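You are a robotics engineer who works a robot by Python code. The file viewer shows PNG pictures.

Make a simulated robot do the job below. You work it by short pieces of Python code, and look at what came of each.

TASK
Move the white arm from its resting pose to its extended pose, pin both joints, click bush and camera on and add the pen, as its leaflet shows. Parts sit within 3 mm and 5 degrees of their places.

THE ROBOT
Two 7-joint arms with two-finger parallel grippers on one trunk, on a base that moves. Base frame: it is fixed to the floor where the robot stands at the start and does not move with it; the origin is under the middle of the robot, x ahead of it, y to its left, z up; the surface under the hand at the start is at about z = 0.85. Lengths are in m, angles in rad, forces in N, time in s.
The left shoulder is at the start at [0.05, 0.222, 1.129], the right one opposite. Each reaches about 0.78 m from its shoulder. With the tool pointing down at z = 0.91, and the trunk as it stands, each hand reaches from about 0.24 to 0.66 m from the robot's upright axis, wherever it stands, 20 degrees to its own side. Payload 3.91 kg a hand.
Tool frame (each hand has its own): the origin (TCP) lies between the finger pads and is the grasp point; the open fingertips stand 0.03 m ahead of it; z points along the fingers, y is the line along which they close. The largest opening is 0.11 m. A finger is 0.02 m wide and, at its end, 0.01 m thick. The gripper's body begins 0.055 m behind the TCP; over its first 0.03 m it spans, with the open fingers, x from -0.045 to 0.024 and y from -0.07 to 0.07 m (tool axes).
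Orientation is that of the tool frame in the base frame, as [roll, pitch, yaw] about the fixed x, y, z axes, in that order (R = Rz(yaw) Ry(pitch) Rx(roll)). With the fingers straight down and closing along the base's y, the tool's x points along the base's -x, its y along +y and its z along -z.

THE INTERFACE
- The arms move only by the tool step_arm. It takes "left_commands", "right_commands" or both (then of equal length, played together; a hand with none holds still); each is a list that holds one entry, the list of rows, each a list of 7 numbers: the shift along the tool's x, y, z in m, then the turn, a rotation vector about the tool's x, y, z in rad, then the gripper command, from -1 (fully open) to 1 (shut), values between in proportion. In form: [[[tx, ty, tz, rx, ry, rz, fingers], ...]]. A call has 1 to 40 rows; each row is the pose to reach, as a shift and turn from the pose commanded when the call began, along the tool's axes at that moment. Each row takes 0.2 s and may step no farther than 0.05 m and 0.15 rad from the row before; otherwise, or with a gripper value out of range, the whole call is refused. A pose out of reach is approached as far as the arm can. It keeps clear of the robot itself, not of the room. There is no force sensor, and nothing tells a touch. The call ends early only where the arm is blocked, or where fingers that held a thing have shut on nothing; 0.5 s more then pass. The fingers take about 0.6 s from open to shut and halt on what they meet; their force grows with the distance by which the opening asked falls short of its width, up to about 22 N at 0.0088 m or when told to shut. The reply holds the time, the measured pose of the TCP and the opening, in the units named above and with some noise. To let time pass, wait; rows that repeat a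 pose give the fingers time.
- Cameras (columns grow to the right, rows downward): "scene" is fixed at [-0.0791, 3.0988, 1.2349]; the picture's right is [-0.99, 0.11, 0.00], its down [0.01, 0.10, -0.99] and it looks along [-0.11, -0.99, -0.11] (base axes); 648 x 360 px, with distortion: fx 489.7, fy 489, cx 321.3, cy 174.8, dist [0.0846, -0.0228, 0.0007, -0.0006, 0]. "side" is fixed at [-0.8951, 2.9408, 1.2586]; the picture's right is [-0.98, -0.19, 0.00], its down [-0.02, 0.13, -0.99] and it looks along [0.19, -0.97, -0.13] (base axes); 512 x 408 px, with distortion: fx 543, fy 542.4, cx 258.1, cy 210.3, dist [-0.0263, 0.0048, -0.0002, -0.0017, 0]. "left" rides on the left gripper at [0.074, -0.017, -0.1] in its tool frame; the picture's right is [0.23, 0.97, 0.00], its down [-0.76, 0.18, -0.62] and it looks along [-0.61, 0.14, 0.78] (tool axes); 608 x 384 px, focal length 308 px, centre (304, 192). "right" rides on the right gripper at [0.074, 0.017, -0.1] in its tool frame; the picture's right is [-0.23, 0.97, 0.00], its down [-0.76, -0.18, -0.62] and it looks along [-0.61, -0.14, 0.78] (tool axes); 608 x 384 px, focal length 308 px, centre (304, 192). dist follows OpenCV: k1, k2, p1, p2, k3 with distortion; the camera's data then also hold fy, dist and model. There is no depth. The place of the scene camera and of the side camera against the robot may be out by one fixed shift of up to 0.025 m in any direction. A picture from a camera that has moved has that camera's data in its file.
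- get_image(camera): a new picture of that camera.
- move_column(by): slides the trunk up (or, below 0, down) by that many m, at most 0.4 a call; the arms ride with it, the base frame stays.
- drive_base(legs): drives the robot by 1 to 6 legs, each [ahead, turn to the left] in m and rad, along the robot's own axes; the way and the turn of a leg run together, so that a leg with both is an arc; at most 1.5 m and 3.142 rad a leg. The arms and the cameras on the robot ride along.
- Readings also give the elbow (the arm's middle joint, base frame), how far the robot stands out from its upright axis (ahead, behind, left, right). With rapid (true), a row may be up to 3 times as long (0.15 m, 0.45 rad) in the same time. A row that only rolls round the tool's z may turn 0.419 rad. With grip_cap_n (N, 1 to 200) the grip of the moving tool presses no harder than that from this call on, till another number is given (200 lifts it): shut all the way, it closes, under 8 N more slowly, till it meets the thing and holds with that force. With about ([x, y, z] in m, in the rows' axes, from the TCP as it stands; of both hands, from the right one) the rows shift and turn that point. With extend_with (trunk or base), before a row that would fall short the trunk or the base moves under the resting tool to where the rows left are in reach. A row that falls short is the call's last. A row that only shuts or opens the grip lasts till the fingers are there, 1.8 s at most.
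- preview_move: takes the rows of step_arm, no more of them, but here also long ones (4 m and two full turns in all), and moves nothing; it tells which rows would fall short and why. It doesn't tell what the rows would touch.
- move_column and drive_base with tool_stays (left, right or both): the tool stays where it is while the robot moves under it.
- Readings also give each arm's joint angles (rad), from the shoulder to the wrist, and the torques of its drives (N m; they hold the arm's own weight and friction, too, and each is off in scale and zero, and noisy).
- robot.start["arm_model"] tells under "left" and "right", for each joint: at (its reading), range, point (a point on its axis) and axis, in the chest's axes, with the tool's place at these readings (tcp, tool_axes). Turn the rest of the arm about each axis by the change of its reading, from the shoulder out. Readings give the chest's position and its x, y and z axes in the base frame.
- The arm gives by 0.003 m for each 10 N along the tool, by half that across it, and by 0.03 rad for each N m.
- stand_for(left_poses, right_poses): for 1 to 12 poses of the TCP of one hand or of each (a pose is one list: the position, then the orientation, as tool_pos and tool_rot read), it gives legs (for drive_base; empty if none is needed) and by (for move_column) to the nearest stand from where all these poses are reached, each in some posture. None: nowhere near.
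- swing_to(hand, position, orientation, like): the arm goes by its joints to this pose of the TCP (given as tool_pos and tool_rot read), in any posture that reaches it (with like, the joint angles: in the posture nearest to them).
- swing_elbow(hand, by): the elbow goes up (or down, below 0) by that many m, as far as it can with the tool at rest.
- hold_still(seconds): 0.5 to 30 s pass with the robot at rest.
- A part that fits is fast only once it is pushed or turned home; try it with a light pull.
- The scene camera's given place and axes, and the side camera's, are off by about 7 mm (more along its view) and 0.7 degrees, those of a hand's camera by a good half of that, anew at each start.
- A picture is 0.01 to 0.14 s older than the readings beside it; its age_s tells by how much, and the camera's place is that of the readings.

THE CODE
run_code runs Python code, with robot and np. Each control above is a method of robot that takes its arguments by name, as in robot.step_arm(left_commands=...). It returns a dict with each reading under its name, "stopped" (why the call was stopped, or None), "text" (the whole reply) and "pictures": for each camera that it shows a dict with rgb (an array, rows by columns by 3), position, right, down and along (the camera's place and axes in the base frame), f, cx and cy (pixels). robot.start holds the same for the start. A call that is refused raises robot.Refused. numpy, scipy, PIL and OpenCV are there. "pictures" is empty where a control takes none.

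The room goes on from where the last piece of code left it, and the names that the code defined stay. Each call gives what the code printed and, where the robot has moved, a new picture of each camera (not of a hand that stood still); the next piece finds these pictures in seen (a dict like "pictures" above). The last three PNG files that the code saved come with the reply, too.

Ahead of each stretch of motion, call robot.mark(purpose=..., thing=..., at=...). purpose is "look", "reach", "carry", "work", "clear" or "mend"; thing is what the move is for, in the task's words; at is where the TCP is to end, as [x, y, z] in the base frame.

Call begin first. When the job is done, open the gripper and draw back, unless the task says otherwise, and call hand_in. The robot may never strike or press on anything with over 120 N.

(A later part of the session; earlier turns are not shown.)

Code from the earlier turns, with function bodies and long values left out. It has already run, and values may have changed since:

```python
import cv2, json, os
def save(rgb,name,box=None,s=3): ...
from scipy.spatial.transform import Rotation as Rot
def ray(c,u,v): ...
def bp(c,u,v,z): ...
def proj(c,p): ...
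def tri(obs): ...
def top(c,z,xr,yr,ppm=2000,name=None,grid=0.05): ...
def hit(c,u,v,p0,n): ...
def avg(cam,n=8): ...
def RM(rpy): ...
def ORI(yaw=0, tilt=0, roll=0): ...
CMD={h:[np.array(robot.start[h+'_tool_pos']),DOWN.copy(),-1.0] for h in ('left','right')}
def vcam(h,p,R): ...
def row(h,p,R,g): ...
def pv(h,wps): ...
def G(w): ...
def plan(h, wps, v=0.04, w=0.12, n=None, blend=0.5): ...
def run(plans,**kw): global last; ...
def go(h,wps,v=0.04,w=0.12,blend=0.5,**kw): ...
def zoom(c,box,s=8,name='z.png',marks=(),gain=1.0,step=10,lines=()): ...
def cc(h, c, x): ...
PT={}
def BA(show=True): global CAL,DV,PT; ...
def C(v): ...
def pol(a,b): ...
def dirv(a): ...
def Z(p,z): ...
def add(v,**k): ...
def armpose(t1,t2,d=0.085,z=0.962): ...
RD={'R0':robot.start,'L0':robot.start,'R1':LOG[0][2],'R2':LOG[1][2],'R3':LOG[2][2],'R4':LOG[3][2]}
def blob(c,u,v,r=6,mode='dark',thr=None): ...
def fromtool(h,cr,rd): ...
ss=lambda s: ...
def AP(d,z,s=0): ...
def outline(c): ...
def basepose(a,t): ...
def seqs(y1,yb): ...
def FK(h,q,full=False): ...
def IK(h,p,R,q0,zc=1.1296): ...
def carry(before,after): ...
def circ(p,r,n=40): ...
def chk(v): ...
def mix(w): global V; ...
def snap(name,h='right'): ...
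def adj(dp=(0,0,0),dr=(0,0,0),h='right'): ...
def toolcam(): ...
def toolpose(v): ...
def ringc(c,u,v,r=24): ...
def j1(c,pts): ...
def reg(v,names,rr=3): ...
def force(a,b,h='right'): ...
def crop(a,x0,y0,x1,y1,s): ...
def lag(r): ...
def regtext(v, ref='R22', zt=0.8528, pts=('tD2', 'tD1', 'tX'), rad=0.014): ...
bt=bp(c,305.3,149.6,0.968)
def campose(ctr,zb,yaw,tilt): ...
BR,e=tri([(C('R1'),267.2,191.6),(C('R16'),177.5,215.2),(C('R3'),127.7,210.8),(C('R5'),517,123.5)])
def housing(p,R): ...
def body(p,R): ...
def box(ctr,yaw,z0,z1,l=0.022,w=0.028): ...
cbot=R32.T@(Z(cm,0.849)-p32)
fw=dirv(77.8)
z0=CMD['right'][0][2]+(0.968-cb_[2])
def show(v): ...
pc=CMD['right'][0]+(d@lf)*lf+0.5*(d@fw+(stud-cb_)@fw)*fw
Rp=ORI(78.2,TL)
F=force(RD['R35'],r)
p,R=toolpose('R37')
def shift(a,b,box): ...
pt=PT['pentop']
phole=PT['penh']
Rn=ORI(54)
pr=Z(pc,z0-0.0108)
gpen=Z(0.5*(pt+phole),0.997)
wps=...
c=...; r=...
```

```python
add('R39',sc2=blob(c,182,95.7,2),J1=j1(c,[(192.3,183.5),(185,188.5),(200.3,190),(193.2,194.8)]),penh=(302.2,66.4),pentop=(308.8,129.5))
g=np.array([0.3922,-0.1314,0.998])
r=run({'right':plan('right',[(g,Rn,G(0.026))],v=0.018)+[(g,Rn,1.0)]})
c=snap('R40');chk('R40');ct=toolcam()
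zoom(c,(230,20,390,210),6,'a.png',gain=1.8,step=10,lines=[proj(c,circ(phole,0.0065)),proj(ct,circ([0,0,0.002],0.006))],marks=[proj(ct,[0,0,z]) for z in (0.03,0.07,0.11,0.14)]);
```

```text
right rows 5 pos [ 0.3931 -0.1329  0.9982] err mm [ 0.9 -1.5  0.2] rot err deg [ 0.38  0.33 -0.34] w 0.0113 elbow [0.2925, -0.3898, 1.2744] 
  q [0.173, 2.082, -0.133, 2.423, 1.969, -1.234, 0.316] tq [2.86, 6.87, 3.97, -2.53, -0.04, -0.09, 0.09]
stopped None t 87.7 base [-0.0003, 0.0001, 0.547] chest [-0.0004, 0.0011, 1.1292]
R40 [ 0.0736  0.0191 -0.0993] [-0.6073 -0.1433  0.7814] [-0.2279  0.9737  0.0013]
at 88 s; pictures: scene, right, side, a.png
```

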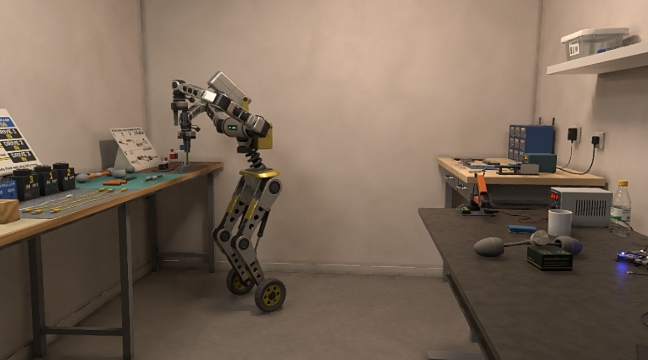

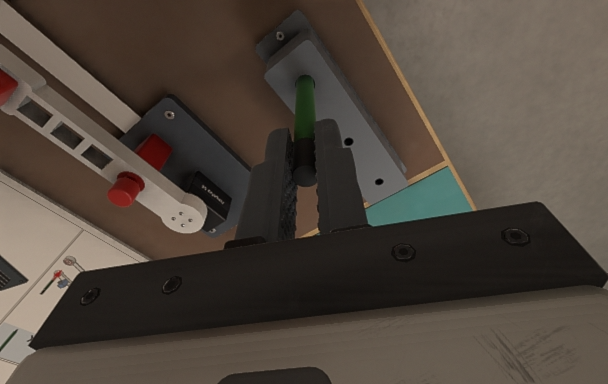

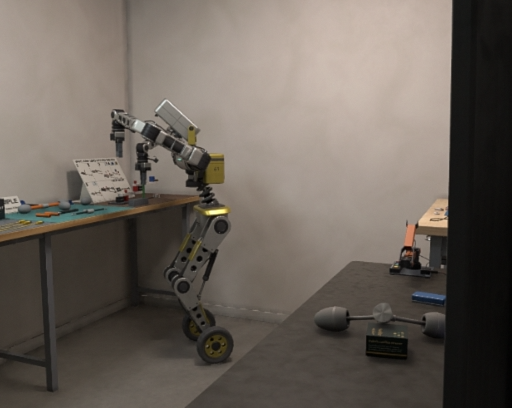

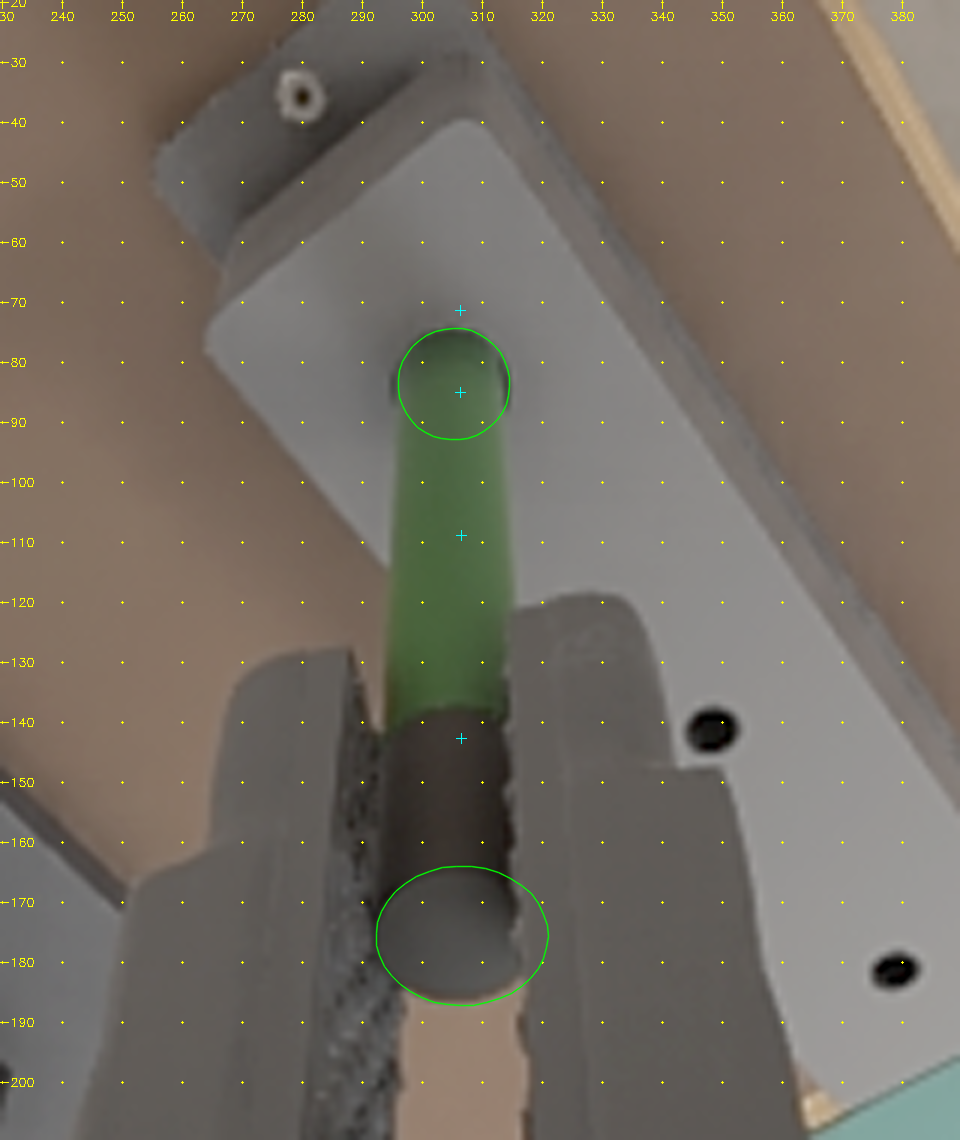

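```python
add('R40',sc2=blob(c,169.5,114.5,3),penh=(304.6,83.7))
bh=Z(bt+[0.0008,0.0015,0],1.135)
robot.mark(purpose='carry',thing='pen',at=Z(bt,1.012).tolist())
r=go('right',[(Z(g,1.055),Rn,1,0.02),(Z(g,1.08)+[0,-0.01,0],Rn,1),([0.40,-0.30,1.13],Rn,1),([0.437,-0.51,1.148],Rn,1),(Z(bh,1.145),Rn,1,0.02),(bh,Rn,1,0.01)])
c=snap('R41');chk('R41');ct=toolcam()
zoom(c,(0,0,608,270),3,'b.png',gain=1.3,step=20,marks=[proj(c,PT[x]) for x in ('tg','tD2','tD1','tX','sc1','sc2','sc3','sc4','J1')]+[proj(c,BR)])
zoom(c,(250,15,360,135),10,'a.png',gain=1.5,step=10,lines=[proj(c,circ(bt,0.0137)),proj(c,circ(bt,0.0065))],marks=[proj(ct,[0.0005,-0.001,z]) for z in (0.07,0.11,0.13,0.14,0.15)]);
```

```text
right rows 17 pos [ 0.4606 -0.5238  1.1338] err mm [-1.9 -1.9 -1.2] rot err deg [ 0.29  0.4  -0.34] w 0.0113 elbow [0.1985, -0.4295, 1.2602] 
  q [0.775, 2.208, -0.833, 1.171, 1.967, -1.785, -1.211] tq [-1.27, 9.53, 4.46, -2.1, -0.21, 0.05, 0.09]
stopped None t 91.5 base [-0.0003, 0.0001, 0.547] chest [0.0006, -0.0006, 1.1291]
R41 [ 0.0745  0.0159 -0.1001] [-0.6085 -0.1442  0.7804] [-0.2279  0.9737  0.0022]
at 92 s; pictures: scene, right, side, b.png, a.png
```

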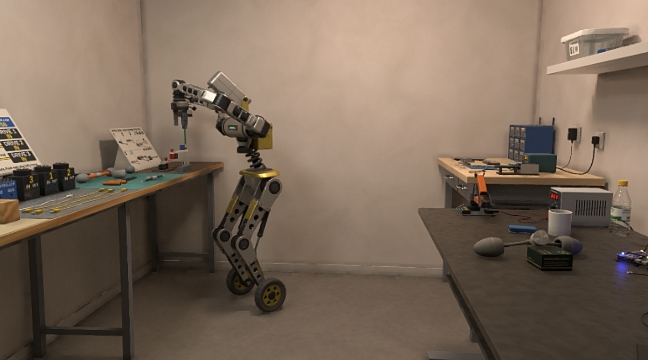

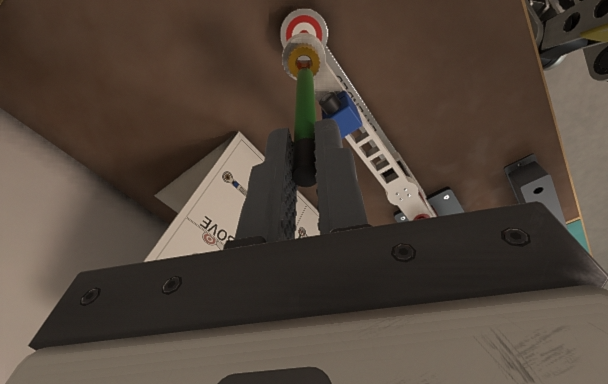

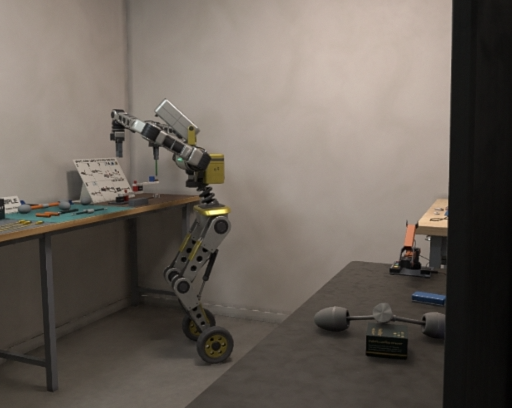

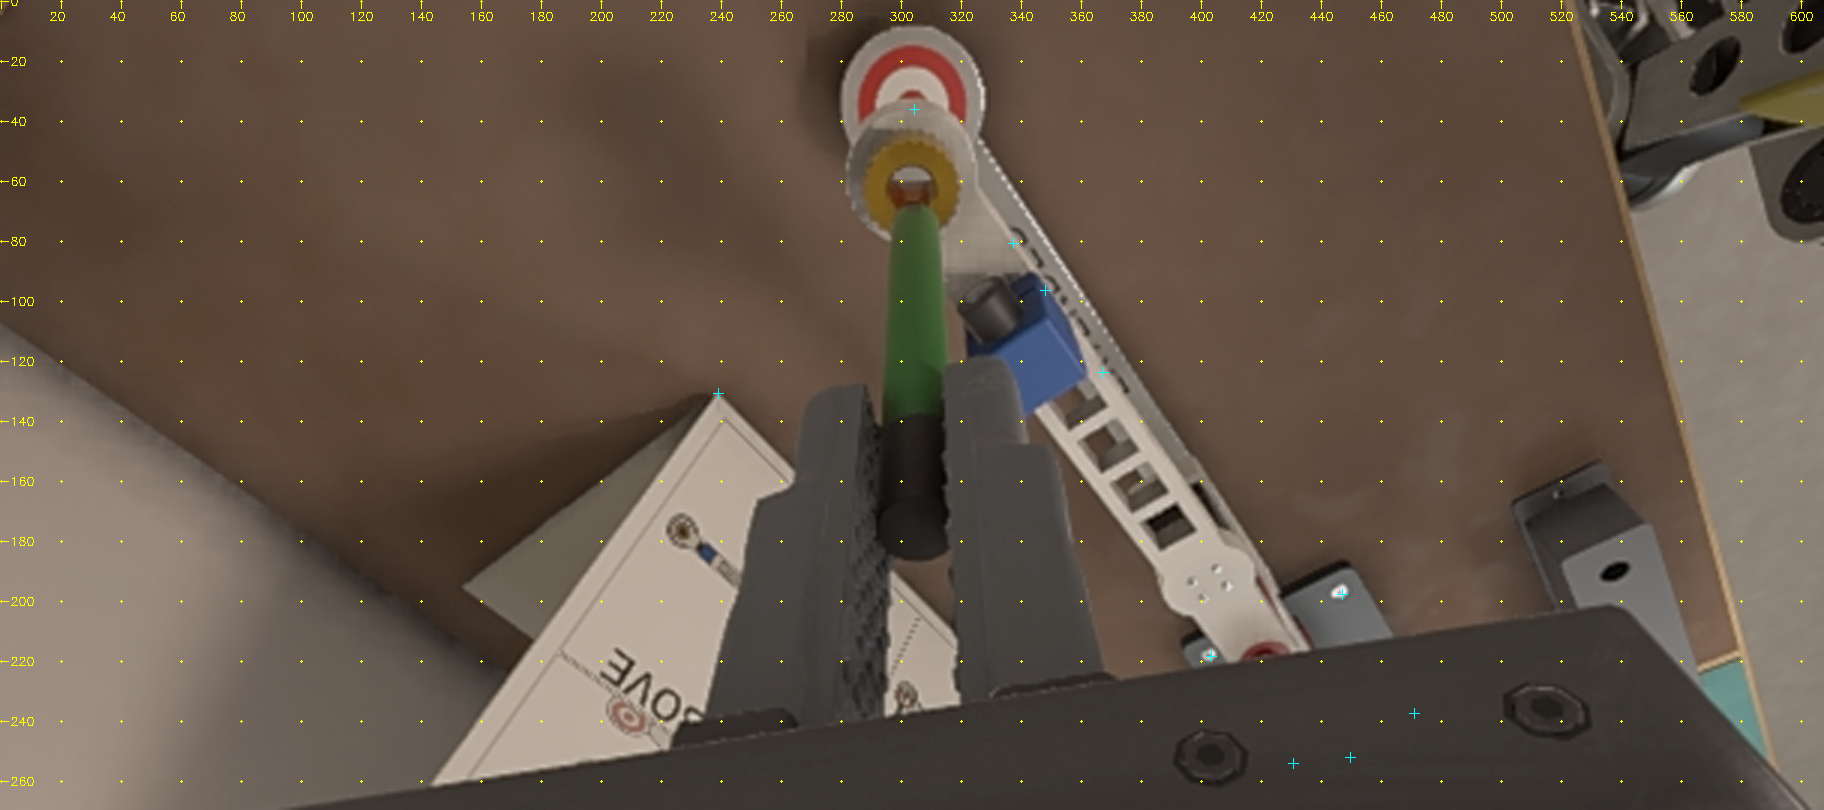

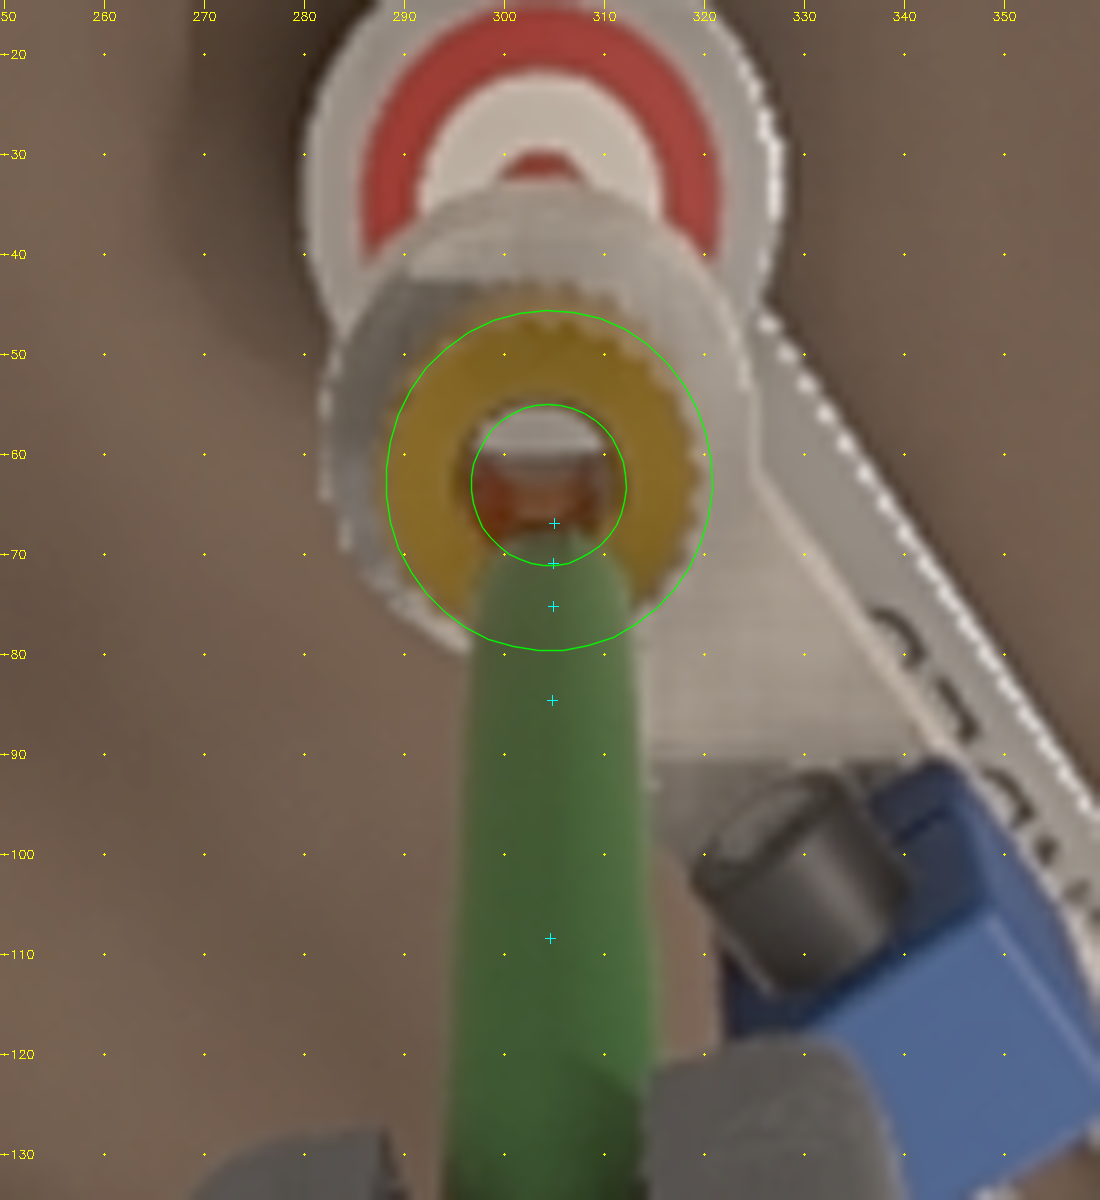

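```python
add('R41',tg=(303.6,35.0),sc2=(446.2,196.8),sc4=(402.6,218))
BA(show=['tg','penh','pentop']);ct=toolcam()
p40,R40=toolpose('R40');A_=R40.T@(bp(C('R40'),304.5,83.7,PT['penh'][2])-p40);T_=R40.T@(bp(C('R40'),305,175.9,PT['pentop'][2])-p40)
print('pen in tool',T_*1e3,A_*1e3)
def penpt(z): return T_+(A_-T_)*(z-T_[2])/(A_[2]-T_[2])
c=C('R41');p,R=toolpose('R41');b2=bp(c,303.4,63.5,0.968);print('bush',b2,'target',PT['tg'])
ax=R@(A_-T_);ax/=np.linalg.norm(ax);print('pen tilt deg',np.degrees(ax[:2]))
Rc=Rot.from_rotvec(np.cross(ax,[0,0,-1])).as_matrix()
tipw=p+Rc@R@penpt(0.135);d=b2-tipw;print('move',d*1e3)
Rq=Rc@CMD['right'][1];pc=CMD['right'][0]+Z(d,0)
D3=avg('side');save(D3['rgb'],'d.png',(125,125,185,210),s=12)
r=run({'right':[(Z(pc,z),Rq,1) for z in (1.128,1.119,1.113)]})
c=snap('R42');chk('R42')
zoom(c,(260,25,350,115),12,'a.png',gain=1.5,step=5,lines=[proj(c,circ(b2,0.0137)),proj(ct,circ(penpt(toolpose('R42')[0][2]-0.968),0.0065))]);
```

```text
cost 58.4 n 221 {'left': array([-1. , -0.9,  0.4,  1.2,  3. , -5.5]), 'right': array([ 0.4,  1.9, -2.2, -1.5, -2.4, -4.7])} [0.0096 0.0301]
tg [ 0.4617 -0.5234  0.8684] [('R3', 0.2, 0.3), ('R1', -0.0, 0.2), ('R16', -0.1, 0.1), ('R22', -0.2, -0.3), ('R29', -0.4, 0.1), ('R30', 0.1, -0.2), ('R41', 0.1, 0.3)]
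penh [ 0.3922 -0.1322  0.8859] [('R9', -0.1, -0.3), ('R7', -0.3, -0.3), ('R14', -0.0, -0.0), ('R15', -0.3, 0.3), ('R39', -0.1, 0.2), ('R40', 0.1, -0.1)]
pentop [ 0.3892 -0.1298  0.9951] [('R14', -0.0, 0.1), ('R1', -0.1, 0.2), ('R39', 0.2, -0.4)]
pen in tool [-0.64832506 -0.76227466  3.01423906] [  0.17597815  -1.18638885 112.20441756]
bush [ 0.46276424 -0.52314835  0.968     ] target [ 0.46174618 -0.52337477  0.86843921]
pen tilt deg [-0.38652839 -0.11044191]
move [  1.14855412   0.55555903 -31.19262865]
right rows 3 pos [ 0.4625 -0.523   1.1111] err mm [-1.1 -1.7 -1.9] rot err deg [ 0.1   0.19 -0.45] w 0.0113 elbow [0.193, -0.4347, 1.2487] 
  q [0.834, 2.203, -0.908, 1.229, 1.953, -1.73, -1.187] tq [-1.51, 8.8, 5.04, -2.1, -0.19, 0.01, 0.06]
stopped None t 92.4 base [-0.0003, 0.0001, 0.547] chest [0.0006, -0.0006, 1.1291]
R42 [ 0.0745  0.0161 -0.1015] [-0.6076 -0.1411  0.7815] [-2.266e-01  9.740e-01 -4.000e-04]
at 92 s; pictures: scene, right, side, d.png, a.png
```

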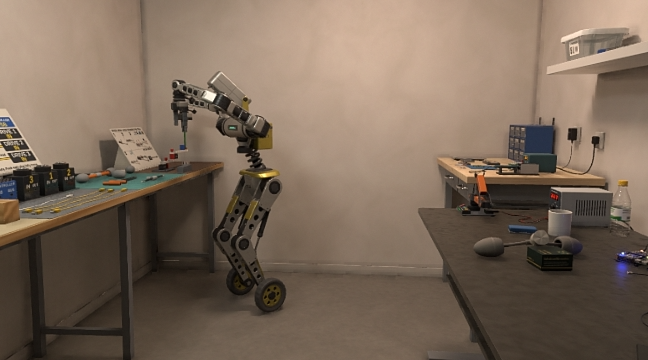

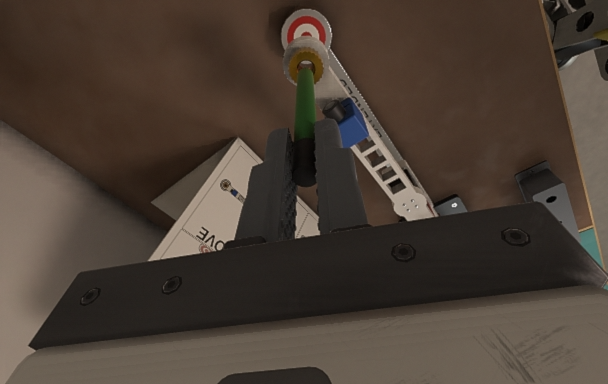

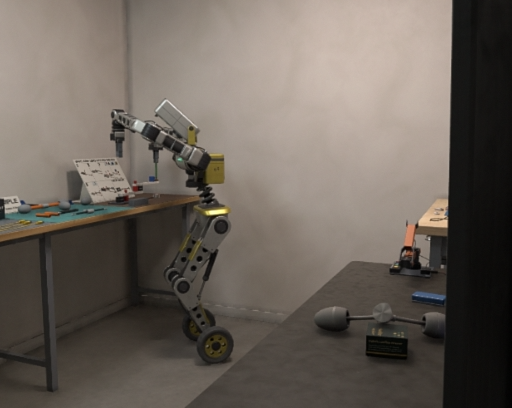

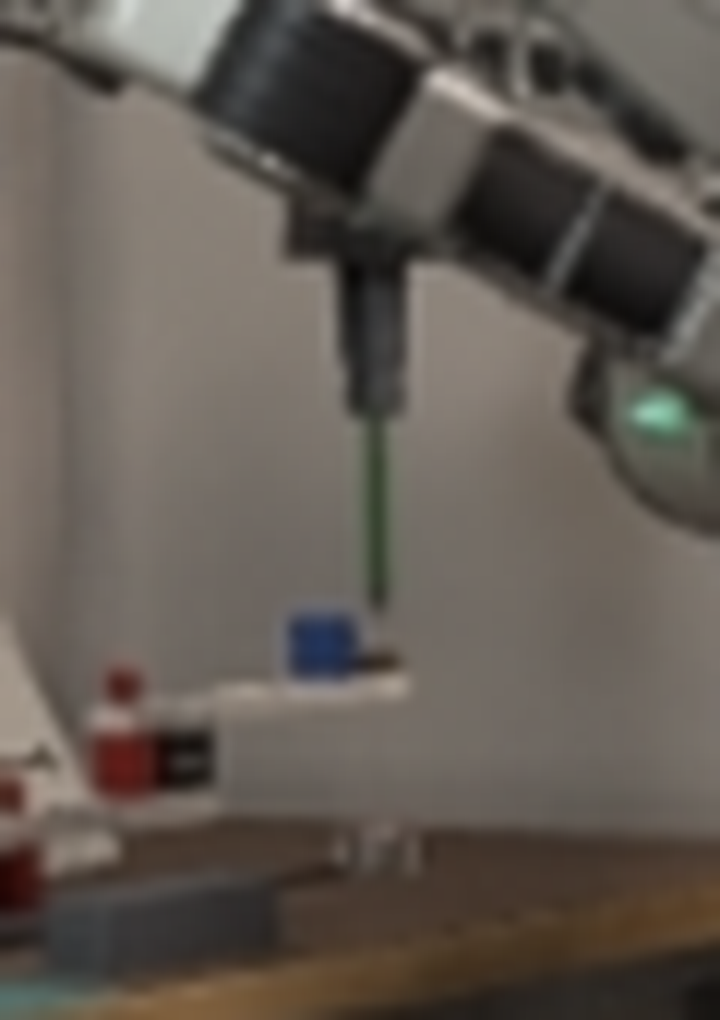

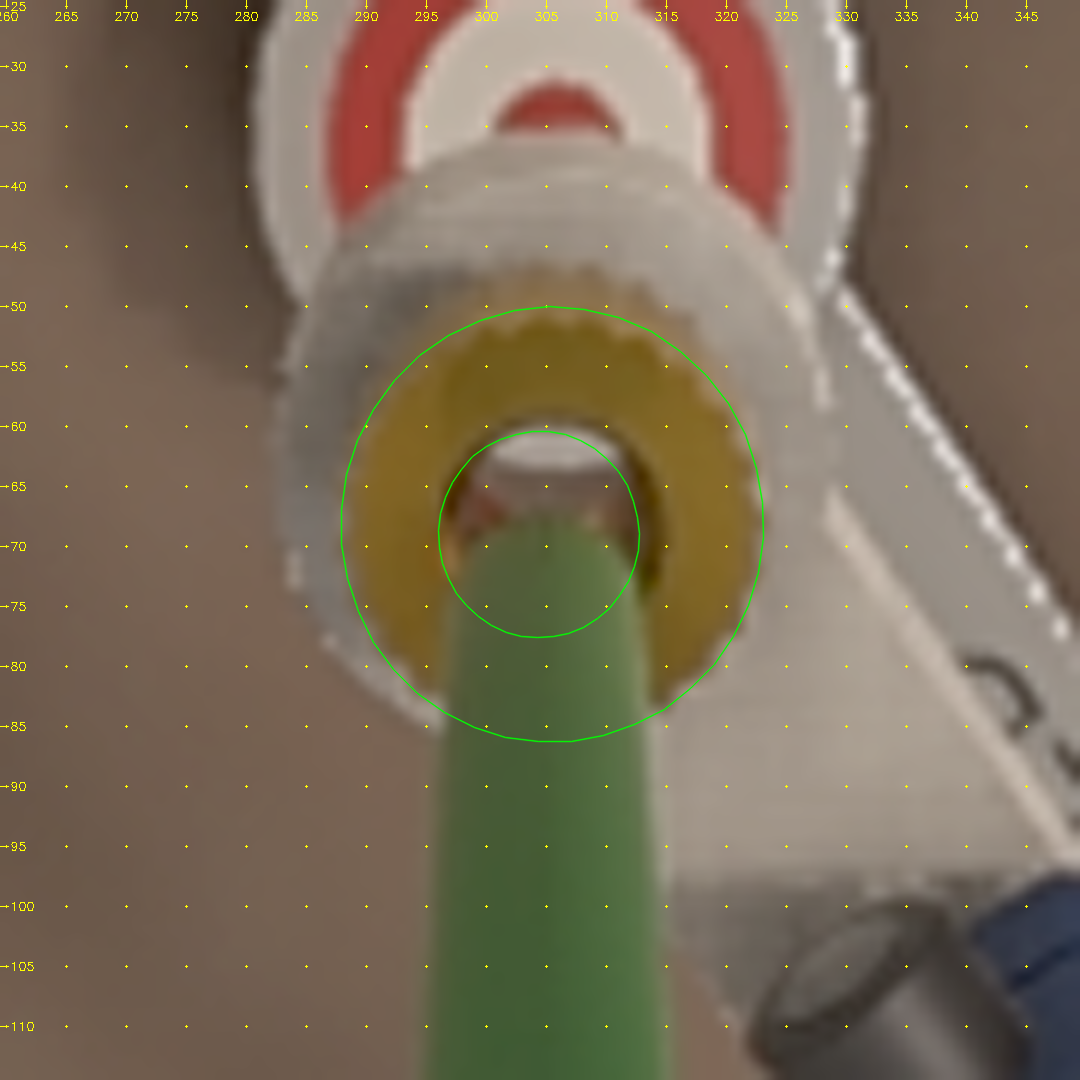

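```python
pc=CMD['right'][0]+0.0006*dirv(144)
robot.mark(purpose='work',thing='pen',at=Z(pc,1.014).tolist())
r=run({'right':[(Z(pc,z),Rq,1) for z in (1.108,1.102,1.097,1.092)]});F=force(RD['R42'],r);print(F)
if F[2]>-4 and lag(r)<0.0008:
    pe=pc+[-0.0003,0,0]
    r=run({'right':[(Z(pe,z),Rq,1) for z in (1.085,1.076,1.065,1.053,1.041,1.031,1.024,1.02)]});F=force(RD['R42'],r);print(F)
c=snap('R43');chk('R43')
zoom(c,(240,30,420,200),7,'a.png',gain=1.5,step=10,lines=[proj(c,circ(b2,0.0137))],marks=[proj(c,PT['tg'])]+[proj(ct,penpt(z)) for z in (0.145,)]);
D3=avg('side');save(D3['rgb'],'d.png',(125,150,185,210),s=14)
```

```text
right rows 4 pos [ 0.4628 -0.5224  1.0901] err mm [-0.4 -1.4 -1.9] rot err deg [-0.14  0.15 -0.28] w 0.0113 elbow [0.1895, -0.4378, 1.2407] 
  q [0.876, 2.201, -0.976, 1.281, 1.943, -1.679, -1.168] tq [-1.95, 8.44, 5.13, -1.98, 0.18, 0.03, 0.0]
stopped None t 93.7 base [-0.0003, 0.0001, 0.547] chest [0.0006, -0.0007, 1.1291]
[ 0.4  1.6 -0.1]
right rows 8 pos [ 0.4621 -0.5218  1.0176] err mm [-0.8 -0.8 -2.4] rot err deg [ 0.14  0.25 -0.22] w 0.0113 elbow [0.1847, -0.4447, 1.2216] 
  q [0.99, 2.182, -1.213, 1.384, 1.916, -1.501, -1.14] tq [-1.63, 7.03, 5.04, -1.88, -0.05, 0.07, 0.04]
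stopped None t 95.8 base [-0.0003, 0.0001, 0.547] chest [0.0006, -0.0006, 1.1291]
[ 0.7  0.8 -1.4]
R43 [ 0.0752  0.0164 -0.1006] [-0.6079 -0.144   0.7809] [-2.295e-01  9.733e-01  9.000e-04]
at 96 s; pictures: scene, right, side, a.png, d.png
```

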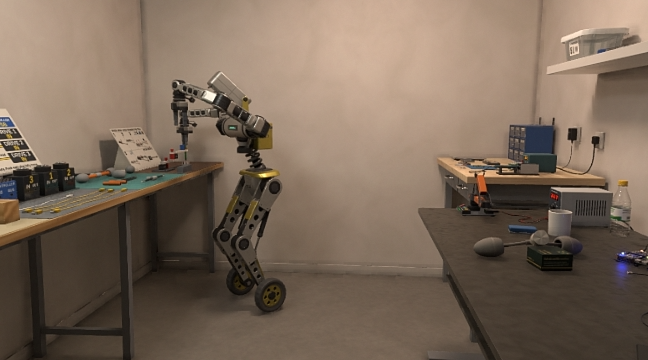

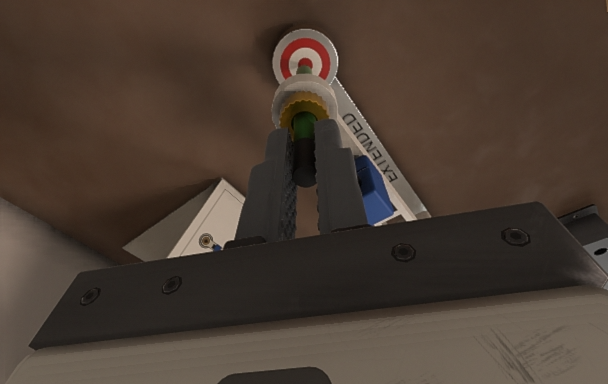

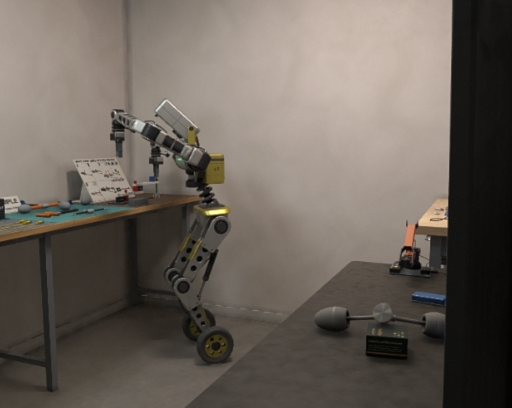

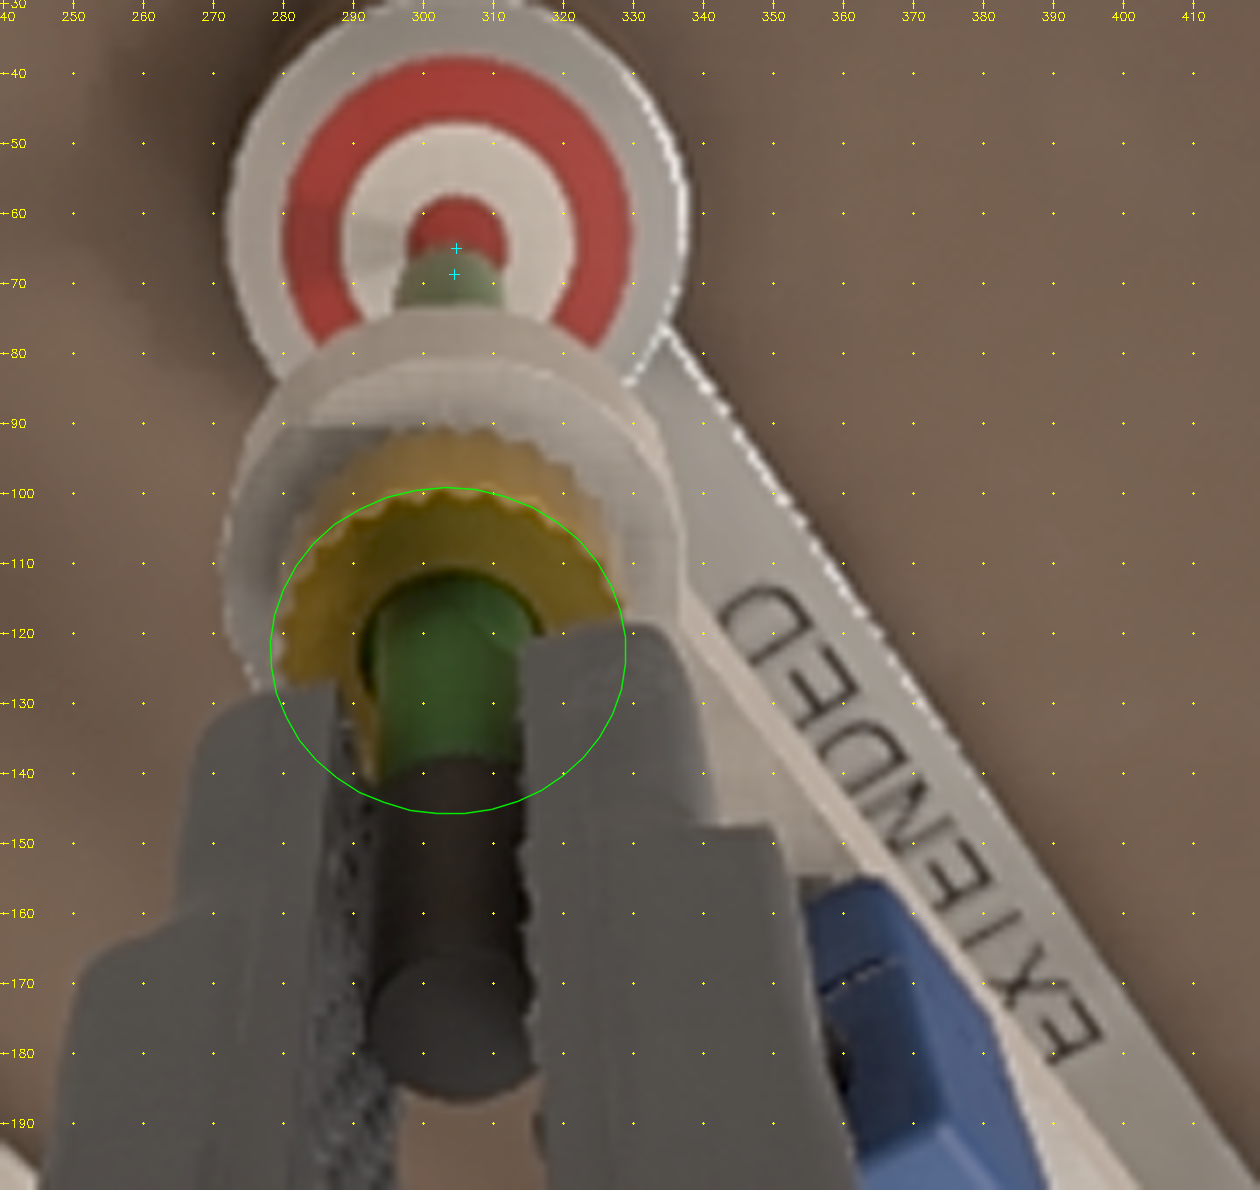

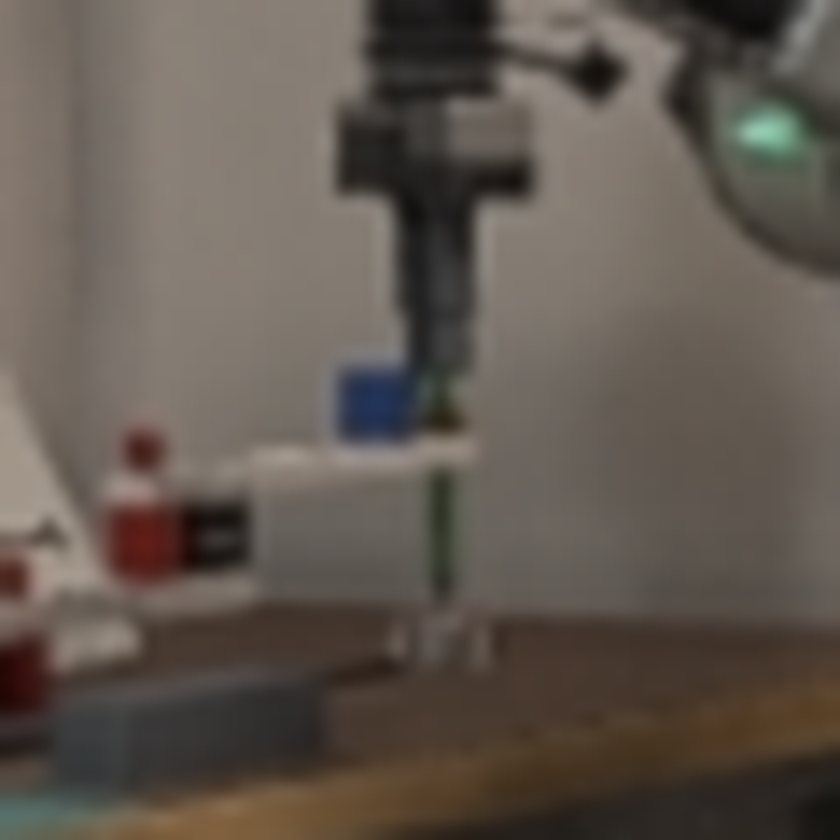

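```python
pe=CMD['right'][0]+0.0003*dirv(54)
r=run({'right':[(Z(pe,z),Rq,1) for z in (1.0168,1.0142)]});F=force(RD['R43'],r);print(F)
for z in (1.0117,1.0092):
    if F[2]<-2.2: break
    r=run({'right':[(Z(pe,z),Rq,1)]});F=force(RD['R43'],r);print(F)
c=snap('R44');chk('R44')
zoom(c,(240,30,420,200),7,'a.png',gain=1.5,step=10,lines=[proj(c,circ(b2,0.0137))],marks=[proj(c,PT['tg'])]);
```

```text
right rows 2 pos [ 0.4625 -0.5219  1.0149] err mm [-0.5 -1.2  0.7] rot err deg [ 0.08  0.06 -0.39] w 0.0113 elbow [0.1859, -0.4465, 1.2181] 
  q [0.993, 2.182, -1.223, 1.388, 1.915, -1.491, -1.138] tq [-1.91, 6.19, 3.64, -1.45, -0.05, 0.06, 0.05]
stopped None t 96.3 base [-0.0003, 0.0001, 0.547] chest [0.0002, -0.0002, 1.1292]
[-0.1 -0.1 -4.6]
R44 [ 0.0747  0.0168 -0.1003] [-0.6067 -0.1429  0.782 ] [-2.282e-01  9.736e-01  9.000e-04]
at 96 s; pictures: scene, right, side, a.png
```

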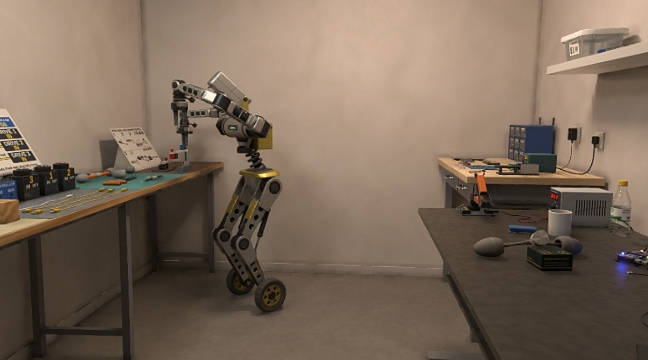

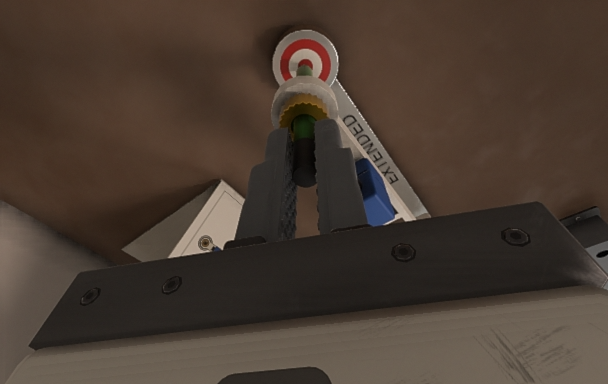

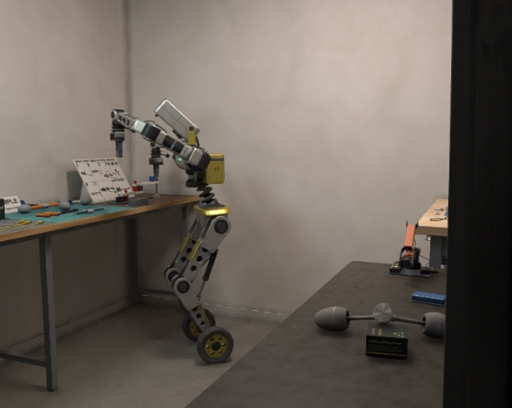

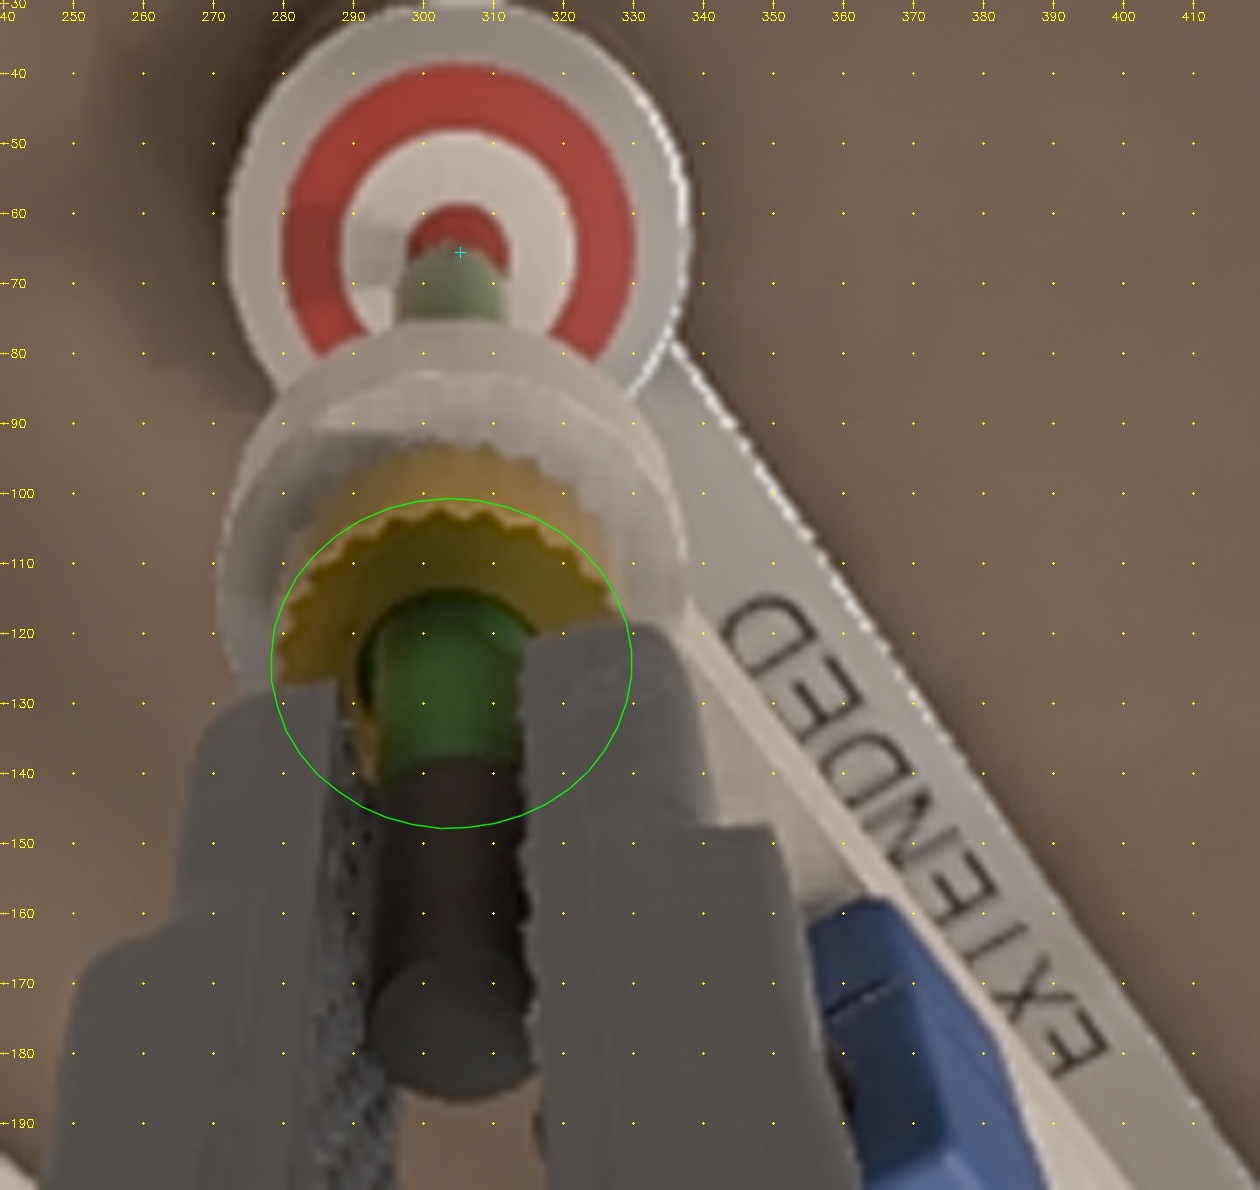

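```python
wps=[(Z(pe,1.075),Rq,G(0.032),0.025),([0.44,-0.51,1.10],ORI(42,3),G(0.06)),([0.375,-0.42,1.12],ORI(10,12),-1)]
r=pv('right',wps)
if 'every row' in r['text']:
    robot.mark(purpose='clear',thing='pen',at=[0.375,-0.42,1.12])
    p0_=Z(pe,1.016);first=[(p0_,Rq,G(0.03)),(p0_,Rq,G(0.03))]
    keep=list(CMD['right']);CMD['right']=list(first[-1]);pl=plan('right',wps);CMD['right']=keep
    r=run({'right':first+pl})
    c=snap('R45');chk('R45')
    save(c['rgb'][::-1,::-1],'r.png',(0,110,608,384),s=3)
    zoom(c,(60,20,330,230),6,'a.png',gain=1.5,step=10,lines=[proj(c,circ(b2,0.0137)),proj(c,circ(Z(PT['tg'],1.012),0.006))],marks=[proj(c,PT['tg'])])
    D3=avg('side');save(D3['rgb'],'d.png',(105,160,185,215),s=14)
```

```text
every row is in reach
right rows 13 pos [ 0.3743 -0.4201  1.119 ] err mm [-0.7 -0.1 -1. ] rot err deg [-0.1   0.07 -0.02] w 0.1101 elbow [0.0654, -0.4362, 1.207] 
  q [1.288, 2.536, -0.949, 1.948, 1.988, -1.684, -0.072] tq [-4.27, 2.65, 4.73, -2.46, -0.05, 0.16, 0.0]
stopped None t 99.4 base [-0.0003, 0.0001, 0.547] chest [0.0003, 0.0005, 1.1295]
R45 [ 0.0744  0.0154 -0.1007] [-0.6067 -0.142   0.7822] [-2.288e-01  9.735e-01 -8.000e-04]
at 99 s; pictures: scene, right, side, r.png, a.png, d.png
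```

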